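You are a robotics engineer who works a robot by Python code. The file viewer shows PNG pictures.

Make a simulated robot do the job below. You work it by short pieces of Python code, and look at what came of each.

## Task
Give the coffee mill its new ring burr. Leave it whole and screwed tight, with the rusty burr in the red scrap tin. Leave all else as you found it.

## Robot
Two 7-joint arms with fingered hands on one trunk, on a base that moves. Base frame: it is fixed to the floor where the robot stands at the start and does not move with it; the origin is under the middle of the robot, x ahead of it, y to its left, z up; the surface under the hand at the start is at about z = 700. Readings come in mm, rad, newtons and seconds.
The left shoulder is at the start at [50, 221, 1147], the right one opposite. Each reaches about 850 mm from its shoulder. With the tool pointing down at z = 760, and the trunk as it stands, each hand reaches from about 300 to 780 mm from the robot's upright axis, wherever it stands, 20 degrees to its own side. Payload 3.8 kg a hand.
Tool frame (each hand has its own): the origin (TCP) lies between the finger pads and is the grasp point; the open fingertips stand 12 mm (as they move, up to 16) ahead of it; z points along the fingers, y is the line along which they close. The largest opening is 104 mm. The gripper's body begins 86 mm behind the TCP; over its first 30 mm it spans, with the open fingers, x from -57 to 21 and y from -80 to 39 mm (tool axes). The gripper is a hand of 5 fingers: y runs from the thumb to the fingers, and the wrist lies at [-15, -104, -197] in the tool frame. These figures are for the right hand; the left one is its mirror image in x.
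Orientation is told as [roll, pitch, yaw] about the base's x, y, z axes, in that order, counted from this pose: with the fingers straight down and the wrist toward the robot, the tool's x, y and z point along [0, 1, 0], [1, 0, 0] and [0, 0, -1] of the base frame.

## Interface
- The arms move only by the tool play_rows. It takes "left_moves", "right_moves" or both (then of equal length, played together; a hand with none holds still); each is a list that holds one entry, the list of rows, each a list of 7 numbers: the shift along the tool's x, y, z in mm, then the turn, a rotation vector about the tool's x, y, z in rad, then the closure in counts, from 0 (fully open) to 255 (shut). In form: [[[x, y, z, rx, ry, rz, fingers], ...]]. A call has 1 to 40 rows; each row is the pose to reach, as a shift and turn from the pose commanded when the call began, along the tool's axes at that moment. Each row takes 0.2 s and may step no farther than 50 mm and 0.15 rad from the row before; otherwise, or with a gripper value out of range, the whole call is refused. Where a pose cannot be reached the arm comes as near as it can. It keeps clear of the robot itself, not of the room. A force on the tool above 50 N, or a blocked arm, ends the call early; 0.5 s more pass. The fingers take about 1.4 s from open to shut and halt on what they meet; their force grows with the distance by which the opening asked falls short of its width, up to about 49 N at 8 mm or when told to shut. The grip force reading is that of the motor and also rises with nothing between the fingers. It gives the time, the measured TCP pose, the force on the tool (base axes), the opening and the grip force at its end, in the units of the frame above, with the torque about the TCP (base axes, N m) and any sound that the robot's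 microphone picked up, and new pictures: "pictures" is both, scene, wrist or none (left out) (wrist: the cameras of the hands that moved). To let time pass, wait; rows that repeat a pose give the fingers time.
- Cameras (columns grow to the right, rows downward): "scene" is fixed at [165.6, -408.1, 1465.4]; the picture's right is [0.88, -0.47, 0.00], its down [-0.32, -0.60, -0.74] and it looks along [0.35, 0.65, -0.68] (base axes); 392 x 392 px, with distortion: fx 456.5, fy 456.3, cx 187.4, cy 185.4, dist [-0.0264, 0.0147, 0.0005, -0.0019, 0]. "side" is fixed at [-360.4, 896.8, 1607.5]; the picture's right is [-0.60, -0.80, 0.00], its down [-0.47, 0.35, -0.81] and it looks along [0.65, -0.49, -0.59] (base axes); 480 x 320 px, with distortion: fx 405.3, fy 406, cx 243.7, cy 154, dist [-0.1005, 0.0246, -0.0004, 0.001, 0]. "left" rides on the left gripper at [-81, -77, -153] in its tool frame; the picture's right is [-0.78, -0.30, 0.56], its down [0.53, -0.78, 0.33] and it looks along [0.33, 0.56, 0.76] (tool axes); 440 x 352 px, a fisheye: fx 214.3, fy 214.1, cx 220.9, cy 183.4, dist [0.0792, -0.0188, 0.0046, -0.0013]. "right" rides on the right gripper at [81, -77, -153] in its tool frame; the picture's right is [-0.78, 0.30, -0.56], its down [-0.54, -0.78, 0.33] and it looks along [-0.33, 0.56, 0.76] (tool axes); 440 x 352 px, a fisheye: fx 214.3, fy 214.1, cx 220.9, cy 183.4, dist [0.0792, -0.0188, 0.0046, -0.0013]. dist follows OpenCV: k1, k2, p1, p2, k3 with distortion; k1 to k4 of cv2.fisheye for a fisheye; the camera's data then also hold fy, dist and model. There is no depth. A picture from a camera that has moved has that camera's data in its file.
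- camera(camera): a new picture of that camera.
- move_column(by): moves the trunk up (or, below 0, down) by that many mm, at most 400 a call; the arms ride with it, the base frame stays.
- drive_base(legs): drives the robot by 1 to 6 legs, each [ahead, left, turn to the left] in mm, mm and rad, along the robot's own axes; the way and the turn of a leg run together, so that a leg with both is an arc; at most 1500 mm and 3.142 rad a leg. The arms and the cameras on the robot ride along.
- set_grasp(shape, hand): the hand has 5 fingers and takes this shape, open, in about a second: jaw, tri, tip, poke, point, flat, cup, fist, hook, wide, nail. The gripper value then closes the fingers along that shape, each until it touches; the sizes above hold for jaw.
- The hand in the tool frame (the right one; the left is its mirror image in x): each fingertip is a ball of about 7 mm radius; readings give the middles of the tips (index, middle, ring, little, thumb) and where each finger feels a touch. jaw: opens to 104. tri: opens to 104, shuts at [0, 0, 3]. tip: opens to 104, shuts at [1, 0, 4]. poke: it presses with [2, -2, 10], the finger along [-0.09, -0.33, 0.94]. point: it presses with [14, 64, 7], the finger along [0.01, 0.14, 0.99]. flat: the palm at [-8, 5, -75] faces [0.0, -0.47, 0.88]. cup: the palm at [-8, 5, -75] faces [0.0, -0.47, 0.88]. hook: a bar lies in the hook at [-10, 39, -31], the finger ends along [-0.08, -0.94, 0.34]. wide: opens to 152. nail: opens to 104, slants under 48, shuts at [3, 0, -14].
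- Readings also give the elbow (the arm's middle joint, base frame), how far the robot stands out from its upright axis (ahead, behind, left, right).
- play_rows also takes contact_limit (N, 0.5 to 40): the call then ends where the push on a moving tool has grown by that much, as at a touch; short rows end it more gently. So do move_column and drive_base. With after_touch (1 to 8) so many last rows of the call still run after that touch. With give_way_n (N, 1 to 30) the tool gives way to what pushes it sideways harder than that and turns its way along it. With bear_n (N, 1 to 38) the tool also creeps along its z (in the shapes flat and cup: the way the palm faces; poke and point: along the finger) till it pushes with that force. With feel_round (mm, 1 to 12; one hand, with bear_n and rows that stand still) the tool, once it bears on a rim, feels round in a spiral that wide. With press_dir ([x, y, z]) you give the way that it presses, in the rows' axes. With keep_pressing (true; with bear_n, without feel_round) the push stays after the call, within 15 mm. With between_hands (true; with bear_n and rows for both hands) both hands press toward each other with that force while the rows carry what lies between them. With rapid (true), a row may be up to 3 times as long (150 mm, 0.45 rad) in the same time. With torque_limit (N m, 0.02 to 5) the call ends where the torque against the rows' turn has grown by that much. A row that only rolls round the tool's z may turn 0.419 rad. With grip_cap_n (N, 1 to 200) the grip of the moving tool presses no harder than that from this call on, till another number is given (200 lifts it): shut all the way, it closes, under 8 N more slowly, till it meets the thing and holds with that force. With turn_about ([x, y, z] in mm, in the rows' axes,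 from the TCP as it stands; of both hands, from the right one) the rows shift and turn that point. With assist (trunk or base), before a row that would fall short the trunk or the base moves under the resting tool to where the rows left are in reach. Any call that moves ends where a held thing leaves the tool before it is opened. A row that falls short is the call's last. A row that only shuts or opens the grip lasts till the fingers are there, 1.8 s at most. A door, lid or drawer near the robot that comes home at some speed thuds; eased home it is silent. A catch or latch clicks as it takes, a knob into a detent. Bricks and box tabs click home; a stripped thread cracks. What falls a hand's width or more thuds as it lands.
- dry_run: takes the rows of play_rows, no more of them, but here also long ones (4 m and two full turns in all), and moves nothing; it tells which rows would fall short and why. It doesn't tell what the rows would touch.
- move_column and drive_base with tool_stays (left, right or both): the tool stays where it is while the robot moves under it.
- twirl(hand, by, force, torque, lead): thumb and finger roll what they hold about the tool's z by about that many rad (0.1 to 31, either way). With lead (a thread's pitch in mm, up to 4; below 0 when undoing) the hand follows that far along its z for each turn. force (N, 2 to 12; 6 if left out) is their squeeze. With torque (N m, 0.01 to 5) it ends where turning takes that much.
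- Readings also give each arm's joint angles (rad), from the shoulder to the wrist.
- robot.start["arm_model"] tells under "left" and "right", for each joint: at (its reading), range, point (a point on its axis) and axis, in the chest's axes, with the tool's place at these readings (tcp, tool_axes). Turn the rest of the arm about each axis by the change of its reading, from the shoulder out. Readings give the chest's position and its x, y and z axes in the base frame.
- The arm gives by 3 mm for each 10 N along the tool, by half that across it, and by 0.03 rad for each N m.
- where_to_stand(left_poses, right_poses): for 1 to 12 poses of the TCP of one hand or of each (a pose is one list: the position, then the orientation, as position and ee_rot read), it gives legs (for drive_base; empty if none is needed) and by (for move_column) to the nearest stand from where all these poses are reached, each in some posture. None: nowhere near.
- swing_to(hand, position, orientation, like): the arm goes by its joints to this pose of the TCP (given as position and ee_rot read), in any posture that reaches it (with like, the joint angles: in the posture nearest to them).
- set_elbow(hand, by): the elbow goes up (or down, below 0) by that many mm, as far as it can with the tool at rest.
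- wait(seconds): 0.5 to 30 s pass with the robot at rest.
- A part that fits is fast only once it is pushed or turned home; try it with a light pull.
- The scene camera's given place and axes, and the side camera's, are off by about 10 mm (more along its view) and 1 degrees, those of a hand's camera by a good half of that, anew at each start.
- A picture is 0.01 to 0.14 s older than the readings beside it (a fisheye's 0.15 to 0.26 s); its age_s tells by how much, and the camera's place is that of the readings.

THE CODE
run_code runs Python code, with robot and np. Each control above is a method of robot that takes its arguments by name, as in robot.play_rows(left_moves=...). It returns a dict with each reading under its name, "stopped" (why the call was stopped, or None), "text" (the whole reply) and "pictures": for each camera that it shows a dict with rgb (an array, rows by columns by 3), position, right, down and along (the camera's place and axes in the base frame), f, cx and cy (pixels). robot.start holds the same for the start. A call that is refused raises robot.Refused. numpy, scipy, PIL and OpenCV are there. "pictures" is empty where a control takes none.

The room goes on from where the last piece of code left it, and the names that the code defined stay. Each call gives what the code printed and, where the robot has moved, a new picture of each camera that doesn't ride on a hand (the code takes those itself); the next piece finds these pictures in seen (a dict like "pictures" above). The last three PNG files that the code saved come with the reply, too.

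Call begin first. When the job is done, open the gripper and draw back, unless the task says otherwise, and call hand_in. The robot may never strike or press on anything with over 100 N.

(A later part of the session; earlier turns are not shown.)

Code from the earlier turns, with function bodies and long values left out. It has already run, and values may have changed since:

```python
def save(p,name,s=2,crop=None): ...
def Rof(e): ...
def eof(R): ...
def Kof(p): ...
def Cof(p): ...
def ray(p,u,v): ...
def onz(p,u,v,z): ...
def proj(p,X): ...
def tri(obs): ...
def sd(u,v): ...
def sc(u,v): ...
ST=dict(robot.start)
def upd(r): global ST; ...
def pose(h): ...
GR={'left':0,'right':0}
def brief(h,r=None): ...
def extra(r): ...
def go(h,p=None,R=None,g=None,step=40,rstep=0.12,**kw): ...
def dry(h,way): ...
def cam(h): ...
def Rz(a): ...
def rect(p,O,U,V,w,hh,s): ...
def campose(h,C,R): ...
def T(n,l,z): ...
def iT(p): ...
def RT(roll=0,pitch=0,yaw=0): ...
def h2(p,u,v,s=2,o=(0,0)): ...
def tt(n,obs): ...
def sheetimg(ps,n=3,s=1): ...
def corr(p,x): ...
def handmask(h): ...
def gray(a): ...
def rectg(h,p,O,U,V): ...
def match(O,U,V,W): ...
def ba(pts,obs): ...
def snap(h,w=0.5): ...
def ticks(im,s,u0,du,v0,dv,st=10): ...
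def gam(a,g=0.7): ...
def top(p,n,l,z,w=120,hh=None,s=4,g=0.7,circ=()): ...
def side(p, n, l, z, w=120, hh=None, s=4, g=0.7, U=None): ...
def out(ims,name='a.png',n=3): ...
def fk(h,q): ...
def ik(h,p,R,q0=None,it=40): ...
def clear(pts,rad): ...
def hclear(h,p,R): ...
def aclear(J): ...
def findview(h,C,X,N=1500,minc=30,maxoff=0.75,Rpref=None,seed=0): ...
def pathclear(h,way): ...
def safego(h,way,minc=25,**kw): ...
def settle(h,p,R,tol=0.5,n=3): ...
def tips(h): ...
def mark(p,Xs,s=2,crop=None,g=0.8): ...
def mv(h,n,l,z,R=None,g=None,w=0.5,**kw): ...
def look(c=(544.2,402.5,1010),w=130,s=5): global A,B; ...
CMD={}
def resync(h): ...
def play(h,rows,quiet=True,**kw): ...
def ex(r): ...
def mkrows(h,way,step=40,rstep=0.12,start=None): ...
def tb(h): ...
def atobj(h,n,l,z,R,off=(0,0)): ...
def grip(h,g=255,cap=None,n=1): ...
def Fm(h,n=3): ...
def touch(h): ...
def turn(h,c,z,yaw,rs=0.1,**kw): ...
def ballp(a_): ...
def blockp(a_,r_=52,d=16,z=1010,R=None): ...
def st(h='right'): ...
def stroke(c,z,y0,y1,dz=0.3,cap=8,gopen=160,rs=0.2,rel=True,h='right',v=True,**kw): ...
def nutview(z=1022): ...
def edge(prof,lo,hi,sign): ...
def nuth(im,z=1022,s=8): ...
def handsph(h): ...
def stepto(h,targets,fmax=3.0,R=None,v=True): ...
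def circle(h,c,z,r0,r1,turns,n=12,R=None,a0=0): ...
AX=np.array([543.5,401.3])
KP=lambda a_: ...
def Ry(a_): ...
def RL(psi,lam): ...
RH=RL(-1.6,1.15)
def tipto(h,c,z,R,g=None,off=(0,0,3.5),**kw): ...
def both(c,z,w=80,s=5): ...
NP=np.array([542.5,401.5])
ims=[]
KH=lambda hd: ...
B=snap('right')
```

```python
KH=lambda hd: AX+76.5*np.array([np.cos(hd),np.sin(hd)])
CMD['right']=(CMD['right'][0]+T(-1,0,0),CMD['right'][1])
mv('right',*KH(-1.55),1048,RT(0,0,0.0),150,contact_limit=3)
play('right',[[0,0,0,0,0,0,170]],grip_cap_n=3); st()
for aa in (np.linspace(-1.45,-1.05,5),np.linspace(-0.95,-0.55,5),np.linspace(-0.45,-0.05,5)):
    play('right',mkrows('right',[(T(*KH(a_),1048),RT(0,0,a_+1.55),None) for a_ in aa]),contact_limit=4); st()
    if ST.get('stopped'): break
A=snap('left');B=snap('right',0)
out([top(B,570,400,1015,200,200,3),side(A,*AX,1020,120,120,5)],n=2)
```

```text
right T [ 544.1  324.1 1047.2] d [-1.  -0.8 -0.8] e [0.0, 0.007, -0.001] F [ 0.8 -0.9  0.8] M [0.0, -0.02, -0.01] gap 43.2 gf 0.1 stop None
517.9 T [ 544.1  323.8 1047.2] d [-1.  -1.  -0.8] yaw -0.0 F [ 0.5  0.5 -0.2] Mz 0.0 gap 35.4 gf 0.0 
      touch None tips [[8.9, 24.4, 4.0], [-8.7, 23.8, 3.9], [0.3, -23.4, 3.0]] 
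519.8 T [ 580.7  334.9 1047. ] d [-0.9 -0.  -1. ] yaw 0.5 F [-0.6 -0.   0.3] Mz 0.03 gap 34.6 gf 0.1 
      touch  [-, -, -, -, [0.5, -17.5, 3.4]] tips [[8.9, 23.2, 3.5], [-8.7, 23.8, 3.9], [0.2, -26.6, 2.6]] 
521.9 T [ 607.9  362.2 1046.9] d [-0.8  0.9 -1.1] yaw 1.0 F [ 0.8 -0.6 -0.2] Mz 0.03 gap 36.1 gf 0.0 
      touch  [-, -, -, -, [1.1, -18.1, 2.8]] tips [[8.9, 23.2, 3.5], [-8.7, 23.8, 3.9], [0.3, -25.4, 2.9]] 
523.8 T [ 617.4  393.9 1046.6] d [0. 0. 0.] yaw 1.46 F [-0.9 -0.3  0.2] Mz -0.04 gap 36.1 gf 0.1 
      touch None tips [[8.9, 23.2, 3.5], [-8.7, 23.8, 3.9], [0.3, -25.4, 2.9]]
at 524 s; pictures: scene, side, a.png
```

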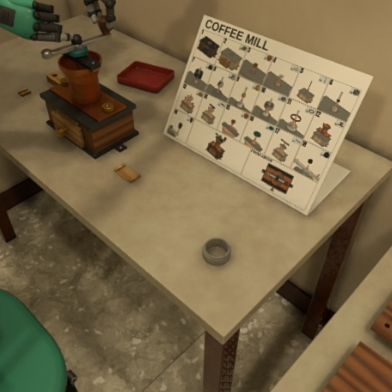

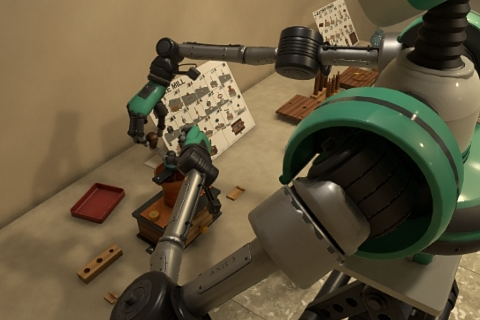

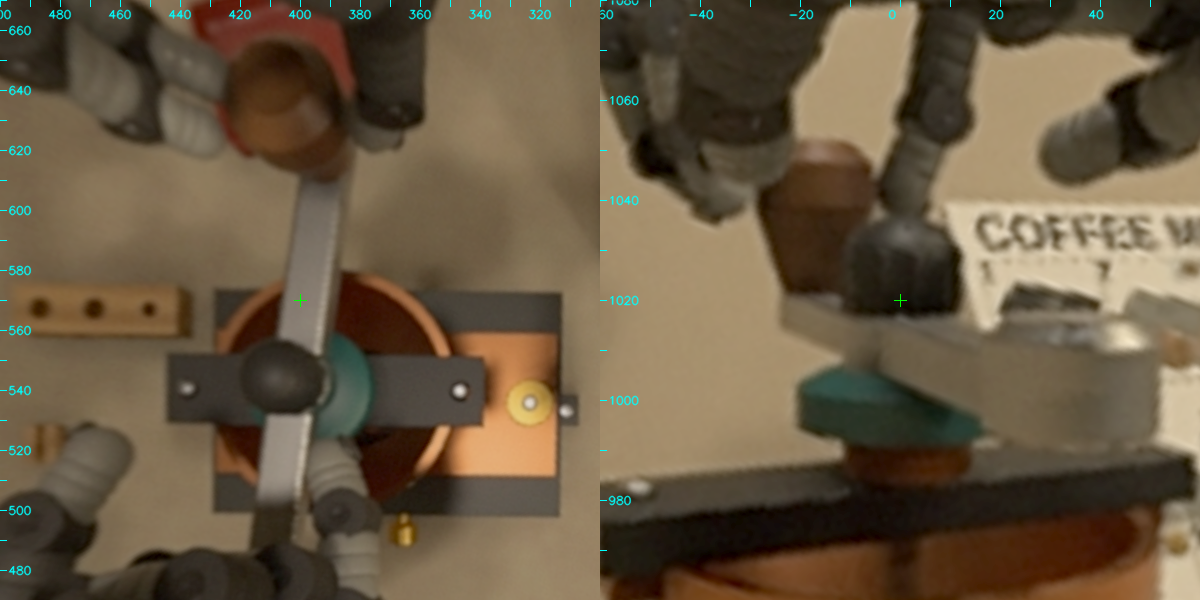

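```python
NP=np.array([543.3,401.2]); LAM=1.15
def sl():
    h='left'; p,R=pose(h); psi=np.arctan2(*iT(R[:,1])[[1,0]])
    print(ST['time_s'],'d',iT(p-CMD[h][0]),'z',round(p[2],1),'psi',round(psi,2),'F',iT(ST['left_ft_force']),'Mz',ST['left_moment'][2],'gap',ST['left_finger_gap'],'gf',ST['left_grip_force'],touch('left').replace(' -,','') if touch('left') else None,'| RF',iT(ST['right_ft_force']),ST.get('stopped') or '')
def hold(h,n=3): return play(h,[[0,0,0,0,0,0,GR[h]]]*n)
tipto('left',NP,1045,RL(-1.85,LAM),150); tipto('left',NP,1024,RL(-1.85,LAM),150,contact_limit=3); sl()
play('left',[[0,0,0,0,0,0,255]],grip_cap_n=10); hold('left'); sl()
ims=both(AX,1022,70,5)
for psi in np.arange(-1.75,-1.09,0.11):
    tipto('left',NP,1024,RL(psi,LAM),rstep=0.06); hold('left'); sl()
    if ST['left_finger_gap']<12 or np.linalg.norm(ST['left_ft_force'])>7 or ST.get('stopped'): break
ims+=both(AX,1022,70,5); out(ims,n=4)
```

```text
526.7 d [-0.8 -0.1 -2.3] z 1023.1 psi -1.85 F [0.4 0.6 0. ] Mz 0.0 gap 42.8 gf 0.1 None | RF [-0.7 -0.1 -0.6] 
529.1 d [-0.7  0.2 -2.5] z 1022.9 psi -1.85 F [-0.3 -0.6  0.7] Mz 0.03 gap 21.3 gf 4.2  [[1.0, 12.4, 5.0], [0.6, -12.6, 4.4]] | RF [-0.4  0.5 -0.4] 
531.1 d [-2.7  1.4 -0.5] z 1024.9 psi -1.76 F [-6.6  1.   2.4] Mz 0.06 gap 15.7 gf 4.5  [[4.3, 11.3, 8.7], [3.0, -11.5, 7.3]] | RF [-0.1 -1.  -0.8]
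at 531 s; pictures: scene, side, a.png
```

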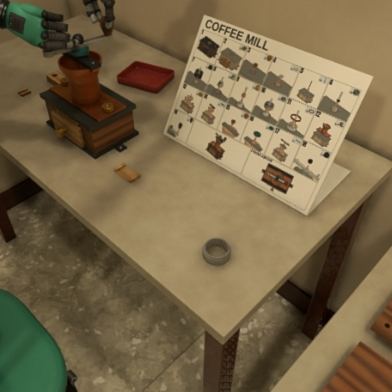

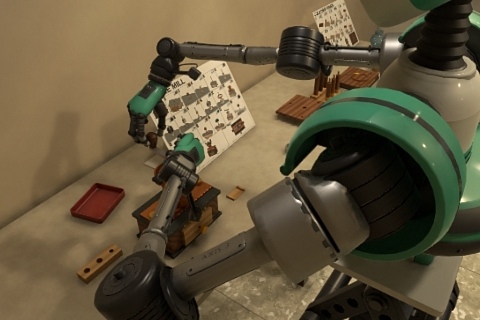

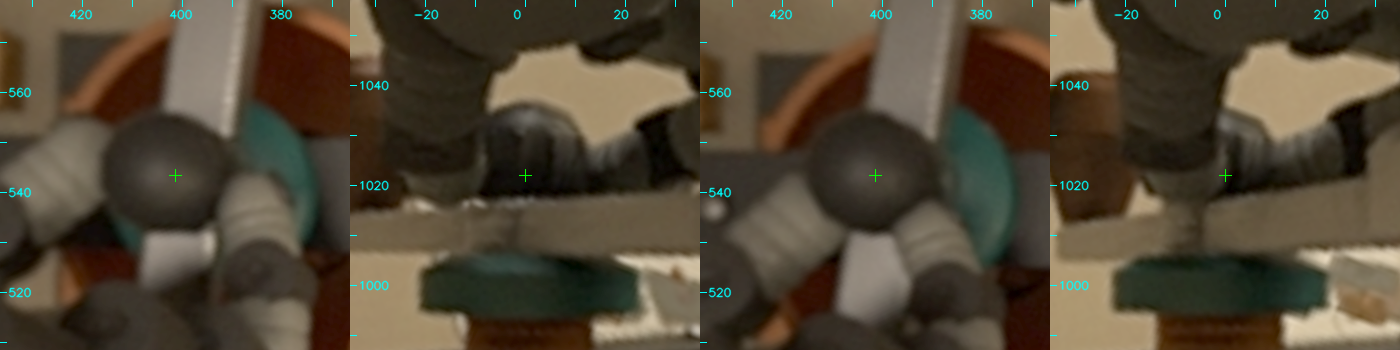

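```python
print(ST['left_joint angles'])
play('left',[[0,0,0,0,0,0,150]]); hold('left'); sl()
CMD['left']=(CMD['left'][0]+T(-0.7,0,-1.8),CMD['left'][1])
tipto('left',NP,1026,RL(-1.5,LAM),150,off=(0,0,2.0),rstep=0.06); hold('left'); sl(); print(ST['left_joint angles'])
ims=both(AX,1022,70,5)
play('left',[[0,0,0,0,0,0,255]],grip_cap_n=6); sl()
for i in range(3): upd(robot.wait(seconds=1)); sl()
ims+=both(AX,1022,70,5); out(ims,n=4)
```

```text
[0.883, 0.766, -1.346, 1.796, 0.382, -0.218, -0.625]
534.1 d [-4.1  0.6 -0.5] z 1024.9 psi -1.76 F [ 0.6 -0.1  0. ] Mz -0.01 gap 42.5 gf 0.0 None | RF [ 0.3  0.  -0.4] 
536.2 d [1.9 0.8 0.2] z 1027.0 psi -1.5 F [-1.3 -0.1  0.5] Mz -0.04 gap 42.6 gf 0.2 None | RF [-0.4 -0.2 -0.7] 
[0.606, 0.609, -1.059, 1.852, 0.042, -0.541, -0.487]
537.9 d [2.  0.5 0.1] z 1026.9 psi -1.5 F [-1.  -1.1  0.1] Mz 0.03 gap 20.4 gf 6.4  [[0.6, 12.1, 4.1], [0.3, -11.7, 3.2]] | RF [-0.5  0.1  0. ] 
538.9 d [2.  0.8 0.2] z 1027.0 psi -1.5 F [-0.4 -0.5  0.5] Mz 0.01 gap 20.3 gf 6.1  [[-0.2, 11.9, 3.4], [0.3, -11.8, 3.0]] | RF [0.3 0.3 0.1] 
539.9 d [2.  0.8 0.2] z 1027.0 psi -1.5 F [0.4 0.5 0.2] Mz 0.0 gap 20.3 gf 6.0  [[-0.6, 12.2, 4.4], [-0.2, -11.7, 3.3]] | RF [ 0.3  0.3 -1.2] 
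540.9 d [2.  0.8 0.2] z 1027.0 psi -1.5 F [-0.7 -0.6 -0.8] Mz 0.01 gap 20.3 gf 5.7  [[0.2, 11.8, 3.5], [0.4, -11.7, 2.9]] | RF [-0.4  0.4 -0.3]
at 541 s; pictures: scene, side, a.png
```

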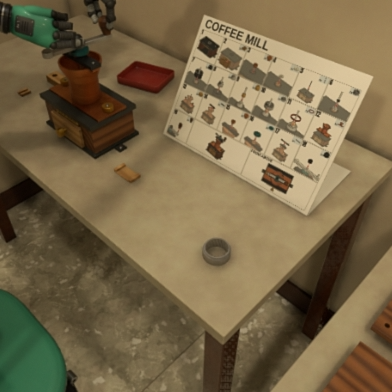

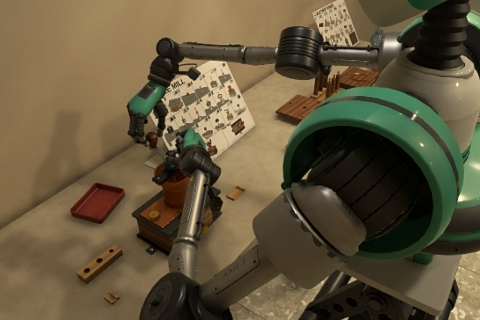

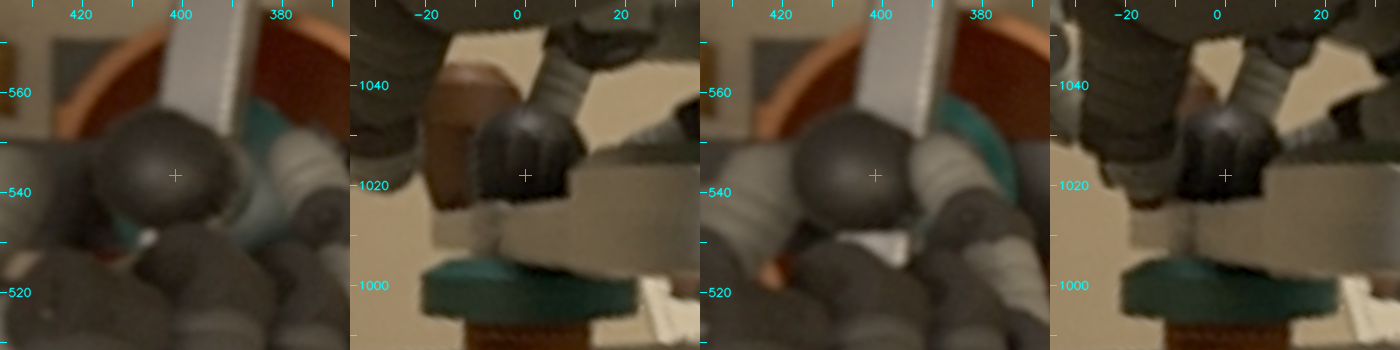

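```python
import ast
def tpts(h):
    t=touch(h)
    if t is None: return [None]*5
    return ast.literal_eval(t.strip().replace('-,','None,').replace(', -]',', None]'))
def okgrip(h='left',zmax=6.3,gmin=14,fmax=6):
    t=tpts(h)
    if t[0] is None or t[4] is None: return False
    return (t[0][2]+t[4][2])/2<zmax and ST[h+'_finger_gap']>gmin and np.linalg.norm(ST[h+'_ft_force'])<fmax and not ST.get('stopped')
OFF=(0,0,2.0)
for psi in np.arange(-1.4,-0.79,0.1):
    tipto('left',NP,1026,RL(psi,LAM),off=OFF,rstep=0.034); hold('left'); sl()
    if not okgrip(): break
ims=both(AX,1022,70,7); out(ims,n=2)
```

```text
542.4 d [1.6 0.7 0.5] z 1027.3 psi -1.4 F [-1.1 -0.4 -0.3] Mz 0.0 gap 20.4 gf 6.4  [[0.2, 11.9, 4.2], [-1.0, -12.1, 3.2]] | RF [-0.4  0.1  0.4] 
544.0 d [ 1.6  0.  -0.1] z 1026.7 psi -1.3 F [0.4 0.6 0.7] Mz -0.03 gap 20.3 gf 5.6  [[-0.8, 12.5, 3.5], [-0.6, -12.0, 3.3]] | RF [-0.7  0.  -0.5] 
545.7 d [ 1.8  0.2 -0.5] z 1026.3 psi -1.21 F [ 0.1 -0.3  0.6] Mz -0.01 gap 20.3 gf 6.2  [[-0.4, 11.3, 3.6], [0.1, -12.4, 3.4]] | RF [-0.6 -0.5  0.6] 
547.5 d [-0.3  0.3 -1. ] z 1025.8 psi -1.1 F [0.5 0.8 0.1] Mz -0.05 gap 19.6 gf 6.4  [[-0.1, 11.8, 4.1], [-0.7, -11.7, 3.2]] | RF [-0.4  0.2 -0.5] 
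549.3 d [ 0.5 -0.2  0.2] z 1027.0 psi -1.01 F [ 0.2 -0.3  0.4] Mz -0.02 gap 18.6 gf 5.8  [[0.2, 12.0, 3.0], [-0.9, -11.4, 1.5]] | RF [ 0.1 -0.3  0.5] 
551.7 d [-0.2  0.6 -0.4] z 1026.4 psi -0.91 F [-0.7 -1.2  1.7] Mz -0.05 gap 17.2 gf 3.3  [[-0.1, 11.5, 4.2], [0.7, -11.7, 3.5]] | RF [-0.3 -0.1 -0.9] 
553.6 d [0.  1.6 0.6] z 1027.4 psi -0.81 F [ 0.  -1.3  0.9] Mz -0.02 gap 17.3 gf 3.4  [[-0.4, 13.5, 3.6], [-0.1, -11.4, 2.7]] | RF [0.1 0.8 0.3]
at 554 s; pictures: scene, side, a.png
```

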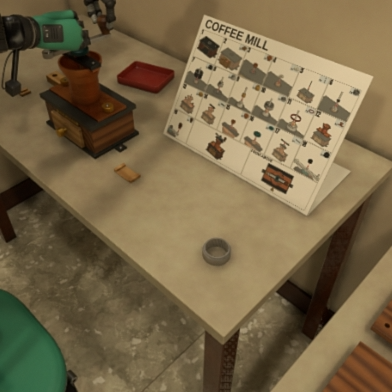

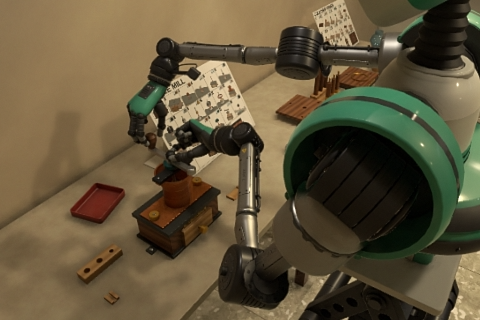

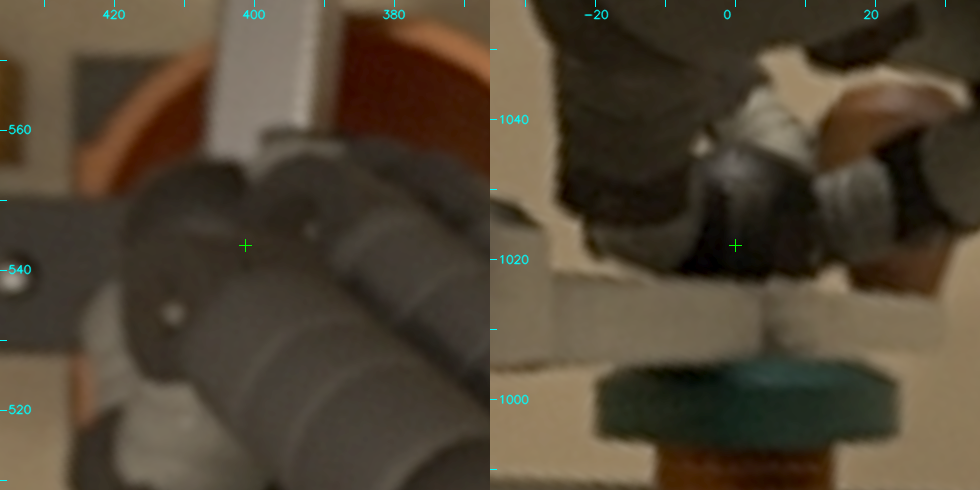

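```python
NZ=1026.0; PICS=[]
def hstroke(c,z,p0,p1,cap=6,dz=0.0,gopen=155,pic=True,v=False):
    h='left'
    tipto(h,c,z,RL(p0,LAM),gopen,off=OFF,rstep=0.1); hold(h,2)
    play(h,[[0,0,0,0,0,0,255]],grip_cap_n=cap)
    if v: sl()
    if not okgrip(): print('bad grip'); sl(); return False
    for k in (1,2):
        tipto(h,c,z+dz*k/2,RL(p0+(p1-p0)*k/2,LAM),off=OFF,rstep=0.04); hold(h,2)
        if v or k==2: sl()
        if not okgrip(): print('slip'); sl(); return False
    return True
def rel(g=155):
    play('left',[[0,0,0,0,0,0,g]]); hold('left',2); A=snap('left',0); PICS.append(A); return side(A,*AX,1022,50,50,7)
ims=[rel()]
for i in range(4):
    ok=hstroke(NP,NZ,-1.55,-0.85); ims.append(rel())
    if not ok: break
out(ims,n=5)
```

```text
566.1 d [-0.8 -2.9  1. ] z 1027.8 psi -0.86 F [-4.1 -3.3  2.1] Mz -0.1 gap 16.2 gf 5.9  [[0.4, 10.9, 5.7], [0.3, -11.3, 3.4]] | RF [ 0.2  1.4 -0.3] 
579.2 d [-4.2 -6.   3.2] z 1030.0 psi -0.86 F [-8.5 -7.5  4.6] Mz -0.01 gap 11.0 gf 6.3  [[3.7, 10.2, 10.1], [4.5, -11.4, 9.5]] | RF [-0.  -0.7 -0.8] 
slip
579.2 d [-4.2 -6.   3.2] z 1030.0 psi -0.86 F [-8.5 -7.5  4.6] Mz -0.01 gap 11.0 gf 6.3  [[3.7, 10.2, 10.1], [4.5, -11.4, 9.5]] | RF [-0.  -0.7 -0.8]
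at 582 s; pictures: scene, side, a.png
```

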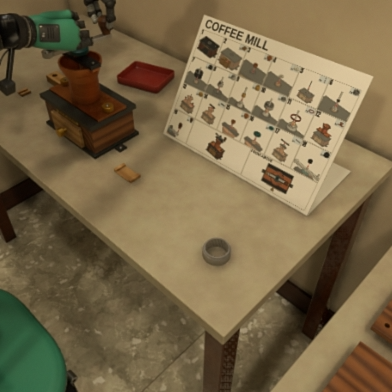

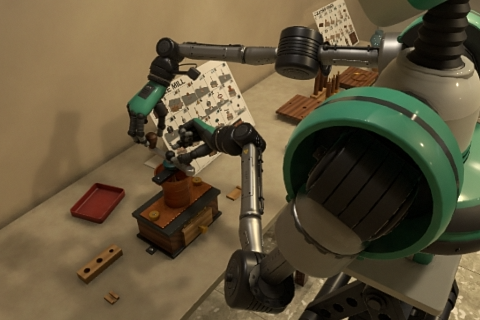

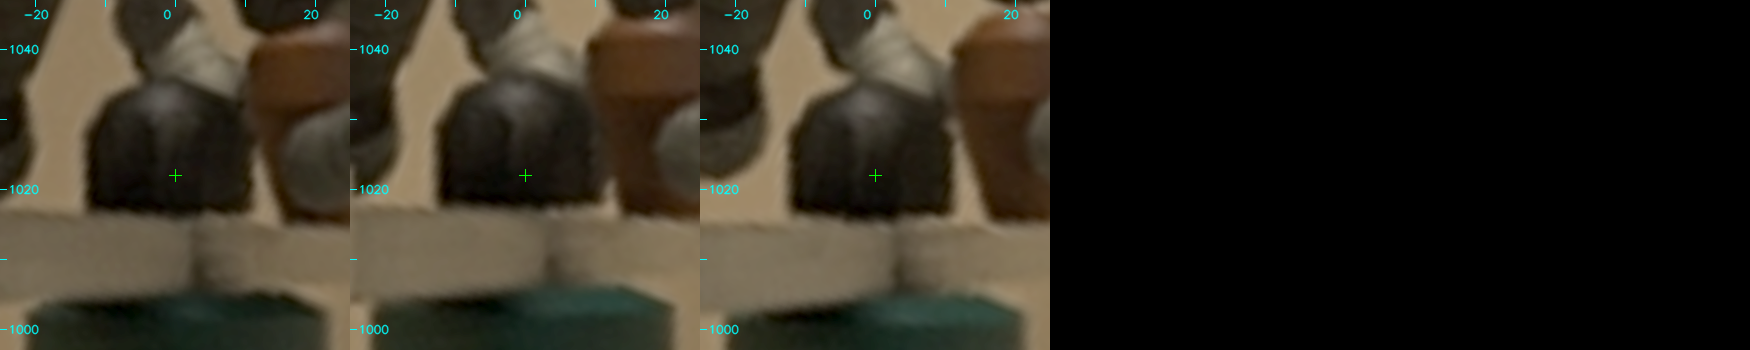

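```python
OFF=(0,0,1.0); PS=-1.4
tipto('left',NP,1025.5,RL(PS,LAM),155,off=OFF,rstep=0.1); hold('left'); sl()
play('left',[[0,0,0,0,0,0,255]],grip_cap_n=6); hold('left'); sl()
for cap in (9,13,17,22,27):
    if not okgrip(gmin=11): print('halt'); break
    play('left',[[0,0,0,0,0,0,255]]*4,grip_cap_n=cap); print(cap,end=' '); sl(); print('     ',[ST['left_fingertips'][i] for i in (0,4)])
out(both(AX,1022,70,7),n=2)
```

```text
584.5 d [ 0.6 -0.2  0.2] z 1026.1 psi -1.4 F [ 0.1 -1.3  0.5] Mz 0.04 gap 40.3 gf 0.0 None | RF [0.7 0.3 1. ] 
586.8 d [ 0.5 -0.1  0.3] z 1026.2 psi -1.4 F [-0.3 -0.6 -1.1] Mz 0.05 gap 17.8 gf 5.7  [[-0.8, 10.0, 3.7], [-0.1, -14.0, 3.6]] | RF [ 0.8 -0.6  1.2] 
9 587.7 d [ 0.4 -0.2  0.4] z 1026.3 psi -1.4 F [-0.3  0.9  0.7] Mz -0.01 gap 16.9 gf 9.1  [[-1.8, 10.1, 4.0], [0.5, -14.1, 3.8]] | RF [0.4 0.6 0.4] 
      [[-1.3, 14.7, 4.4], [-0.3, -18.9, 3.0]]
13 588.6 d [ 0.4 -0.2  0.1] z 1026.0 psi -1.4 F [-0.4  0.2  0.2] Mz -0.01 gap 17.3 gf 13.6  [[-1.1, 9.5, 3.6], [-0.1, -13.9, 3.8]] | RF [0.8 0.4 0.1] 
      [[0.2, 14.2, 4.1], [-0.3, -18.9, 3.0]]
17 589.5 d [ 0.6 -0.1  0.2] z 1026.1 psi -1.4 F [-0.2 -0.4 -0.2] Mz 0.01 gap 16.7 gf 17.2  [[-0.8, 10.2, 4.2], [0.8, -14.5, 3.2]] | RF [ 0.1 -0.3  0.2] 
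      [[-1.1, 14.6, 4.2], [-0.3, -18.9, 3.0]]
22 590.4 d [ 0.4 -0.2  0.3] z 1026.2 psi -1.4 F [ 0.1  0.5 -0.1] Mz -0.01 gap 14.6 gf 21.6  [[-0.9, 11.0, 4.4], [0.5, -13.5, 2.9]] | RF [ 0.5  0.3 -0.2] 
      [[-2.0, 13.8, 3.7], [0.0, -16.7, 2.7]]
27 591.3 d [ 0.4 -0.   0.1] z 1026.0 psi -1.4 F [0.6 0.  0.5] Mz 0.0 gap 13.5 gf 27.0  [[-0.9, 11.1, 4.2], [0.3, -12.7, 3.3]] | RF [-0.5 -0.2  0.1] 
      [[-0.1, 12.9, 4.4], [-0.2, -16.5, 1.4]]
at 591 s; pictures: scene, side, a.png
```

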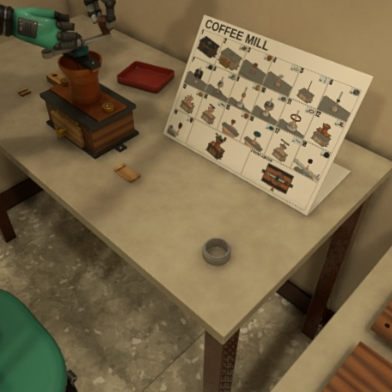

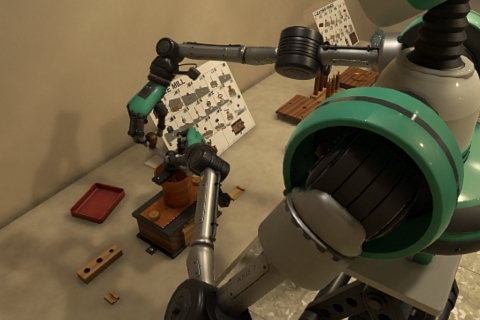

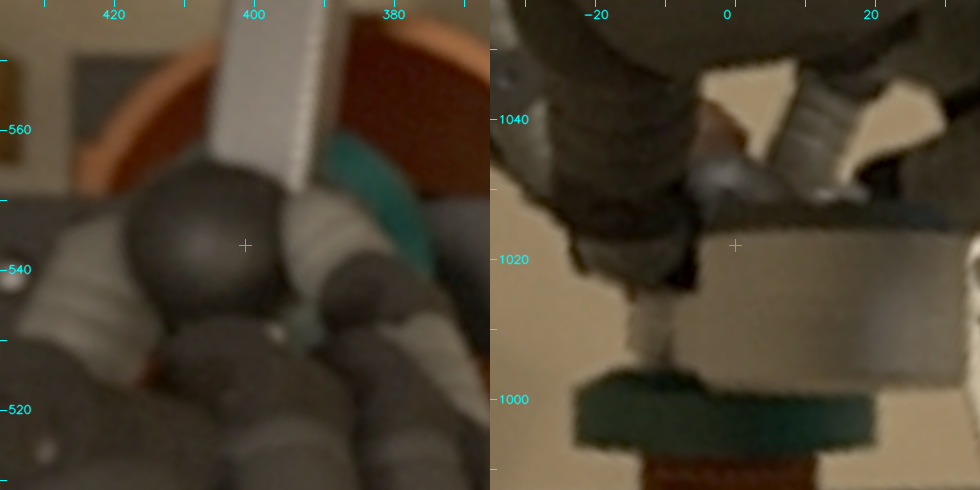

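```python
for psi in np.arange(PS+0.07,-0.84,0.07):
    tipto('left',NP,1025.5,RL(psi,LAM),off=OFF,rstep=0.024); hold('left'); sl()
    if not okgrip(gmin=9,fmax=9) or abs(ST['left_moment'][2])>0.5: print('halt'); break
out(both(AX,1022,70,7),n=2)
```

```text
593.0 d [1.5 0.8 1.3] z 1027.2 psi -1.34 F [0.  0.1 0.4] Mz -0.03 gap 13.5 gf 27.1  [[-1.0, 10.8, 4.3], [0.0, -12.0, 2.7]] | RF [-0.5  0.7 -0.4] 
594.5 d [1.3 0.7 1. ] z 1026.9 psi -1.27 F [-1.   0.  -0.5] Mz 0.0 gap 13.4 gf 27.3  [[-1.3, 10.9, 4.3], [-0.8, -12.7, 2.0]] | RF [-0.6 -0.1 -1.1] 
596.1 d [ 1.5 -0.3 -0.4] z 1025.5 psi -1.19 F [ 0.1 -0.8  0.2] Mz 0.02 gap 13.4 gf 27.1  [[-0.9, 11.2, 4.5], [0.0, -13.0, 1.7]] | RF [-0.6  1.3 -0.3] 
598.3 d [ 1.7 -0.  -0. ] z 1025.9 psi -1.13 F [-0.8 -1.  -0.9] Mz -0.1 gap 13.4 gf 27.2  [[-0.7, 10.6, 4.8], [-0.7, -12.0, 1.7]] | RF [ 0.7  0.1 -0.3] 
600.4 d [ 1.1  1.1 -0.1] z 1025.8 psi -1.06 F [-1.3 -1.4 -0.2] Mz -0.12 gap 13.3 gf 27.0  [[-0.5, 11.3, 3.8], [-0.3, -12.4, 3.2]] | RF [1.2 2.  0.7] 
602.1 d [ 1.   1.2 -0.1] z 1025.8 psi -0.99 F [-0.8 -2.5 -0.2] Mz -0.22 gap 13.1 gf 27.1  [[-1.7, 10.7, 4.3], [-0.7, -13.6, 2.2]] | RF [ 0.9  1.2 -0.4] 
604.0 d [ 1.6 -1.5  0.5] z 1026.4 psi -0.92 F [ 0.1 -3.1  0. ] Mz -0.26 gap 13.0 gf 26.8  [[-1.2, 10.5, 3.0], [-0.3, -12.9, 1.3]] | RF [-0.3  3.9 -0.4]
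at 604 s; pictures: scene, side, a.png
```

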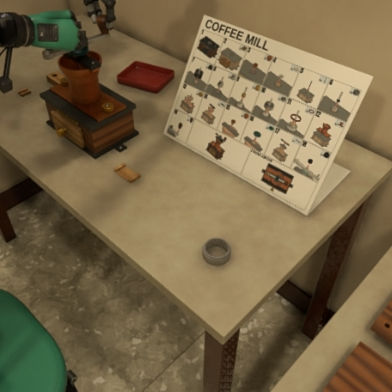

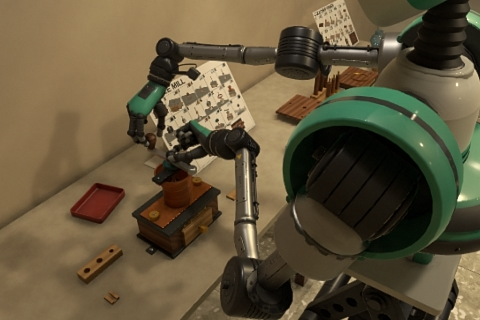

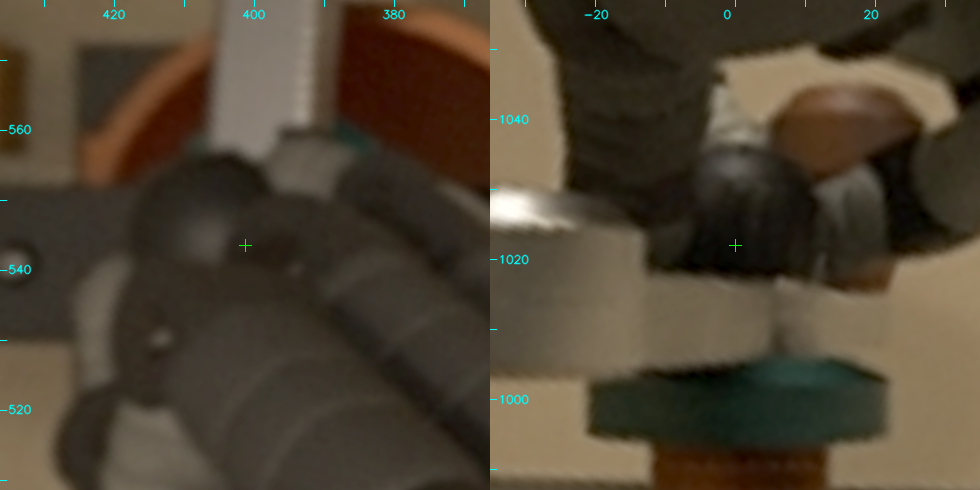

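```python
play('left',[[0,0,0,0,0,0,255]]*4,grip_cap_n=34); sl()
resync('right'); hd=-0.095; Rk=CMD['right'][1]; pk=CMD['right'][0].copy()
for i in range(1,9):
    h_=hd-0.04*i
    rows=mkrows('right',[(pk+T(*(KH(h_)-KH(hd)),0),Rz(h_-hd)@Rk,None)],1.5,0.03); play('right',rows+rows[-1:]*3); print(round(h_,2),end=' '); sl()
    if not okgrip(gmin=8,fmax=10) or abs(ST['left_moment'][2])>0.6: print('halt'); break
    if ST['left_moment'][2]>-0.1: break
out(both(AX,1022,70,7),n=2)
```

```text
605.1 d [ 1.4 -1.6  0.6] z 1026.5 psi -0.92 F [-0.6 -3.5  0.2] Mz -0.27 gap 13.0 gf 34.5  [[-0.3, 10.7, 4.2], [0.2, -13.8, 2.1]] | RF [1.5 3.5 0. ] 
-0.14 606.7 d [0.6 0.  1.1] z 1027.0 psi -0.91 F [ 0.3 -0.8  0.3] Mz -0.07 gap 12.8 gf 33.6  [[-1.9, 11.5, 2.9], [-1.2, -13.4, 2.2]] | RF [0.  1.8 0.5]
at 607 s; pictures: scene, side, a.png
```

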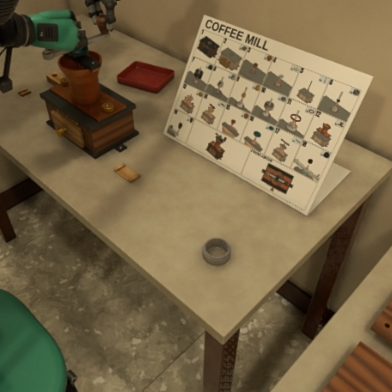

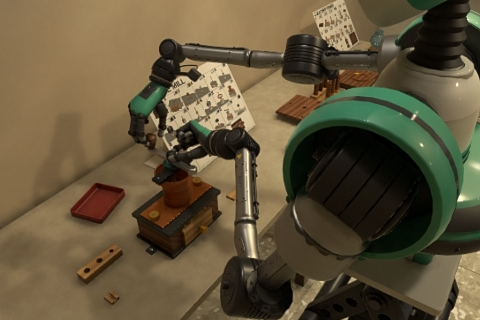

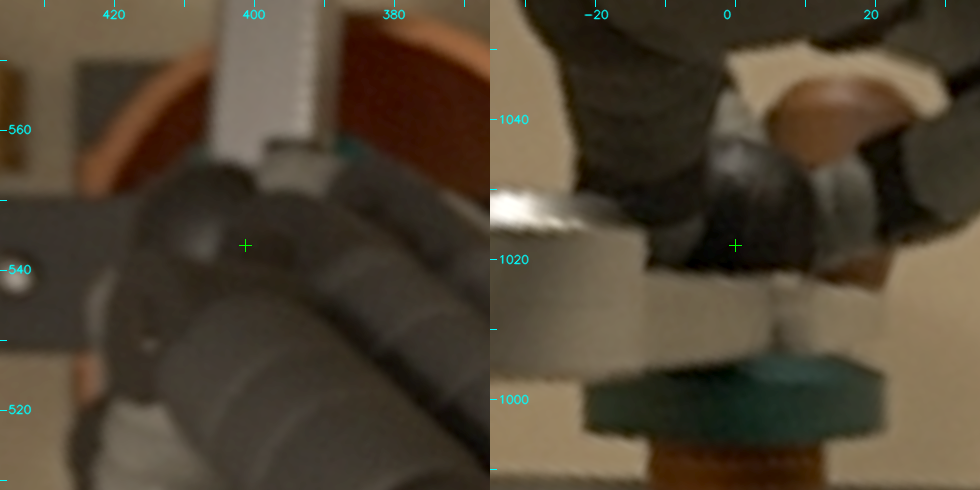

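```python
for i in range(1,5):
    h_=-0.135-0.1*i
    rows=mkrows('right',[(pk+T(*(KH(h_)-KH(hd)),0),Rz(h_-hd)@Rk,None)],2,0.03); play('right',rows+rows[-1:]*3); print(round(h_,2),end=' '); sl()
    if not okgrip(gmin=8,fmax=10) or abs(ST['left_moment'][2])>0.5: print('halt'); break
play('left',[[0,0,0,0,0,0,255]]*3,grip_cap_n=10); sl()
out([rel()]+both(AX,1022,70,5))
```

```text
-0.24 608.5 d [ 0.6 -0.8  0.3] z 1026.2 psi -0.92 F [ 0.6 -3.2  0.1] Mz -0.24 gap 12.8 gf 33.7  [[-0.7, 12.0, 3.4], [-0.9, -12.7, 2.2]] | RF [0.4 4.4 1.2] 
-0.34 610.3 d [ 0.6 -0.5  0.2] z 1026.1 psi -0.92 F [ 0.6 -2.4  0.5] Mz -0.17 gap 12.8 gf 34.0  [[-1.1, 12.0, 3.3], [-1.4, -13.6, 2.2]] | RF [-0.   1.5 -0.4] 
-0.44 611.8 d [ 0.9 -0.1  0.7] z 1026.6 psi -0.91 F [-0.5 -1.5 -0.4] Mz -0.06 gap 12.8 gf 34.3  [[-1.0, 12.4, 2.2], [-1.0, -13.6, 1.7]] | RF [-0.2  0.6 -0.1] 
-0.54 613.3 d [ 0.7 -0.1  0.7] z 1026.6 psi -0.91 F [-0.4 -0.5 -0.6] Mz -0.01 gap 12.8 gf 34.0  [[-1.3, 11.6, 3.5], [-1.2, -12.7, 2.0]] | RF [-0.   0.9  0.3] 
614.4 d [ 0.8 -0.3  0.8] z 1026.7 psi -0.91 F [-0.6 -1.5  1.2] Mz 0.0 gap 15.3 gf 10.2  [[-0.9, 10.6, 3.3], [-1.0, -12.5, 1.9]] | RF [0.8 0.3 0. ]
at 617 s; pictures: scene, side, a.png
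```

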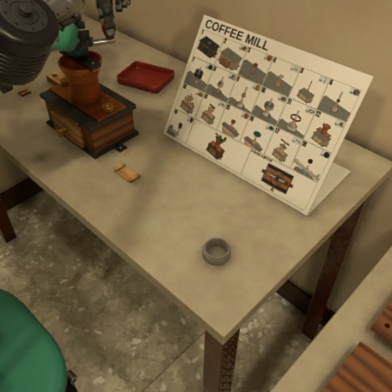

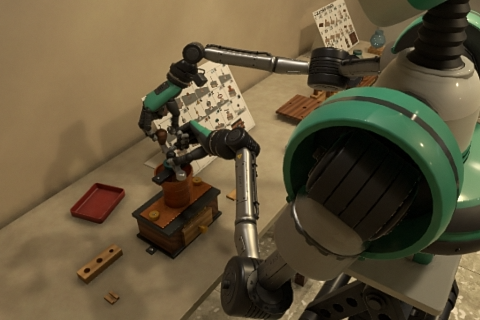

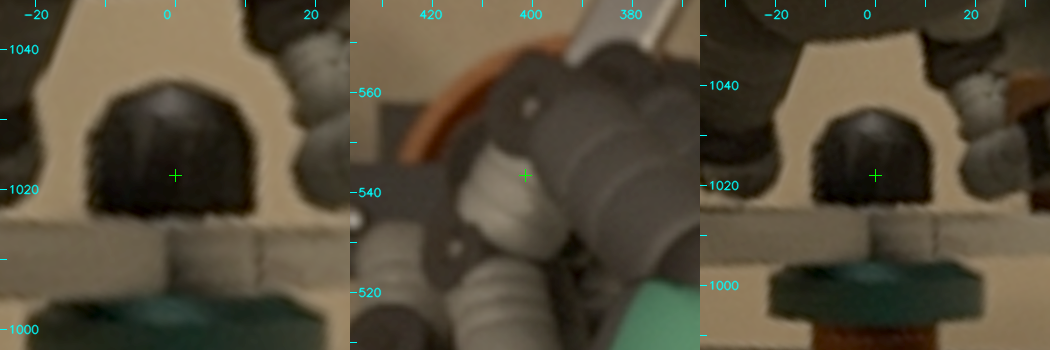

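```python
tipto('left',NP,1028,RL(-1.2,LAM),155,off=OFF,rstep=0.1)
play('right',mkrows('right',[(pk+T(*(KH(h_)-KH(hd)),0),Rz(h_-hd)@Rk,None) for h_ in (-0.45,-0.35,-0.25)],4,0.05))
OFF=(0,0,1.5); NZ=1026.0; ims=[]; TURN=0.45
for i in range(5):
    ok=hstroke(NP,NZ,-1.55,-0.85,cap=7); ims.append(rel()); TURN+=0.7
    if not ok: break
out(ims,n=5)
```

```text
629.3 d [ 0.7 -0.9  0.6] z 1027.2 psi -0.85 F [ 1.1 -0.4 -0.7] Mz -0.02 gap 16.2 gf 6.6  [[-1.0, 8.5, 3.9], [0.4, -15.4, 2.0]] | RF [-0.   0.3  0.5] 
642.0 d [ 0.4 -1.   0.3] z 1026.9 psi -0.86 F [ 0.3 -1.   1.8] Mz -0.05 gap 11.6 gf 7.0  [[-0.7, 9.8, 5.4], [0.5, -14.2, 2.8]] | RF [ 0.9 -0.2 -0.1] 
slip
642.0 d [ 0.4 -1.   0.3] z 1026.9 psi -0.86 F [ 0.3 -1.   1.8] Mz -0.05 gap 11.6 gf 7.0  [[-0.7, 9.8, 5.4], [0.5, -14.2, 2.8]] | RF [ 0.9 -0.2 -0.1]
at 644 s; pictures: scene, side, a.png
```

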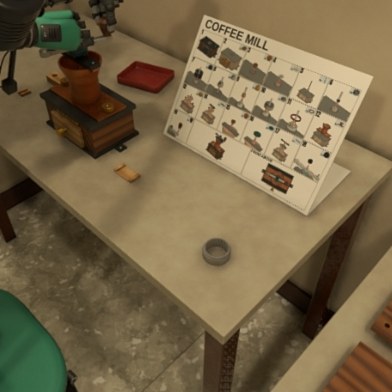

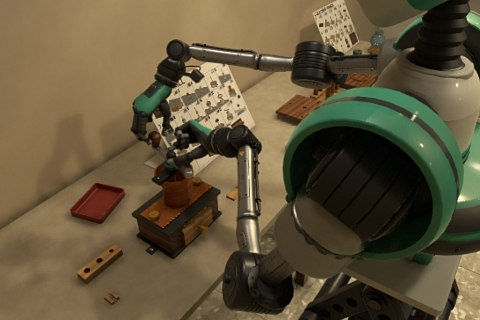

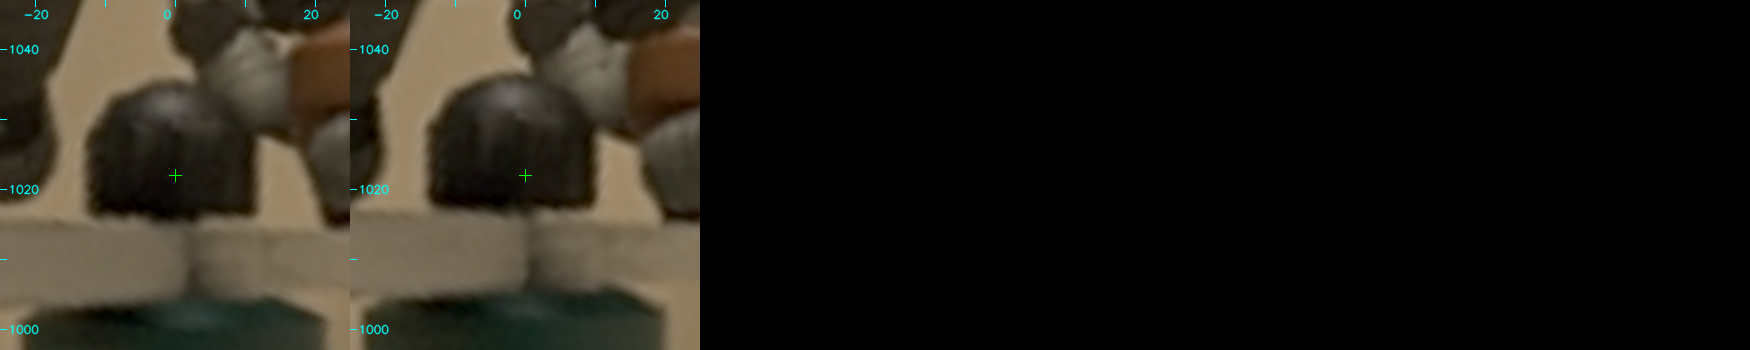

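```python
def ramp(h,cap):
    play(h,[[0,0,0,0,0,0,255]],grip_cap_n=min(cap,6))
    c=6
    while c<cap:
        if not okgrip(h,gmin=9): return False
        c=min(cap,c*1.6); play(h,[[0,0,0,0,0,0,255]]*3,grip_cap_n=c)
    return okgrip(h,gmin=9)
def hstroke(c,z,p0,p1,cap=15,dz=0.0,gopen=155,v=False,tmax=0.3):
    h='left'
    tipto(h,c,z,RL(p0,LAM),gopen,off=OFF,rstep=0.1); hold(h,2)
    if not ramp(h,cap): print('bad grip'); sl(); return False
    for k in (1,2):
        tipto(h,c,z+dz*k/2,RL(p0+(p1-p0)*k/2,LAM),off=OFF,rstep=0.04); hold(h,2)
        if v or k==2: sl()
        if not okgrip(gmin=9) or abs(ST['left_moment'][2])>tmax: print('slip/torque'); sl(); return False
    return True
NP=np.array([542.8,401.8]); ims=[]
for i in range(6):
    ok=hstroke(NP,NZ,-1.55,-0.85,dz=0.2); ims.append(rel()); TURN+=0.7
    if not ok: break
out(ims,n=3); print(TURN)
```

```text
bad grip
650.8 d [ 1.3 -0.8 -1. ] z 1025.6 psi -1.55 F [-2.4 -0.8  0.5] Mz -0.17 gap 18.8 gf 7.5 None | RF [-0.   0.9  0.8] 
2.55
at 653 s; pictures: scene, side, a.png
```

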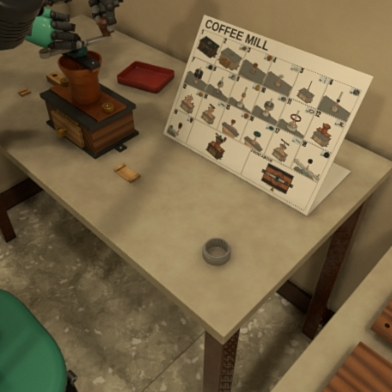

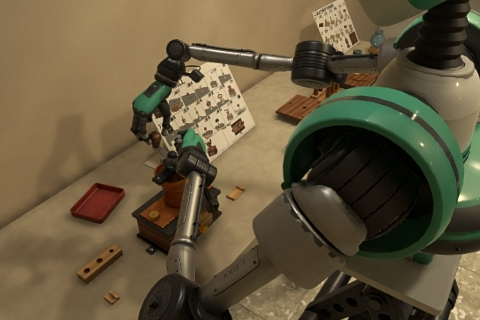

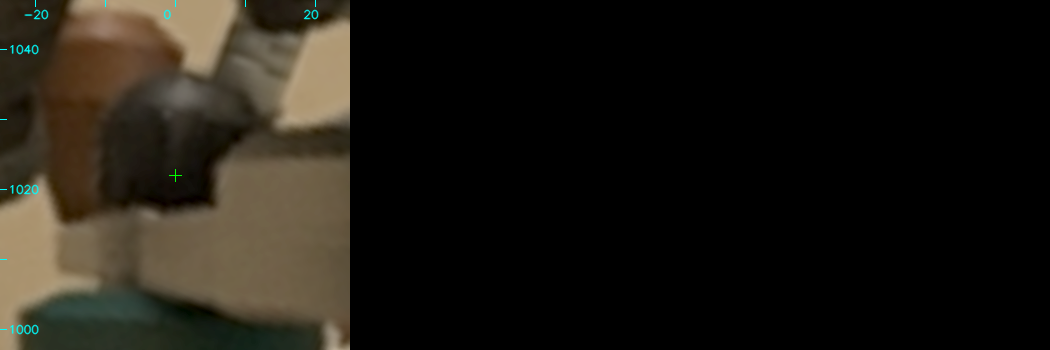

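```python
def hstroke(c,z,p0,p1,cap=15,dz=0.0,gopen=155,v=False,tmax=0.3):
    h='left'; sg=np.sign(p1-p0)
    for tr in range(3):
        q0=p0+sg*0.09*tr
        tipto(h,c,z,RL(q0,LAM),gopen,off=OFF,rstep=0.1); hold(h,2)
        if ramp(h,cap): break
        print('bad grip',end=' '); sl(); play(h,[[0,0,0,0,0,0,gopen]])
    else: return 0
    for k in (1,2):
        tipto(h,c,z+dz*k/2,RL(q0+(p1-q0)*k/2,LAM),off=OFF,rstep=0.04); hold(h,2)
        if v or k==2: sl()
        if not okgrip(gmin=9) or abs(ST['left_moment'][2])>tmax:
            print('slip/torque',end=' '); sl(); return 0
    return abs(p1-q0)
TURN=1.85; ims=[]
for i in range(6):
    a_=hstroke(NP,NZ,-1.55,-0.85,dz=0.2); ims.append(rel()); TURN+=a_
    if not a_: break
out(ims,n=3); print(TURN)
```

```text
662.4 d [4.3 5.8 1.1] z 1027.9 psi -0.85 F [6.  6.3 2.8] Mz -0.04 gap 12.2 gf 15.3  [[-0.6, 10.0, 1.8], [1.1, -8.3, -2.3]] | RF [ 0.4  0.3 -0.2] 
slip/torque 662.4 d [4.3 5.8 1.1] z 1027.9 psi -0.85 F [6.  6.3 2.8] Mz -0.04 gap 12.2 gf 15.3  [[-0.6, 10.0, 1.8], [1.1, -8.3, -2.3]] | RF [ 0.4  0.3 -0.2] 
1.85
at 666 s; pictures: scene, side, a.png
```

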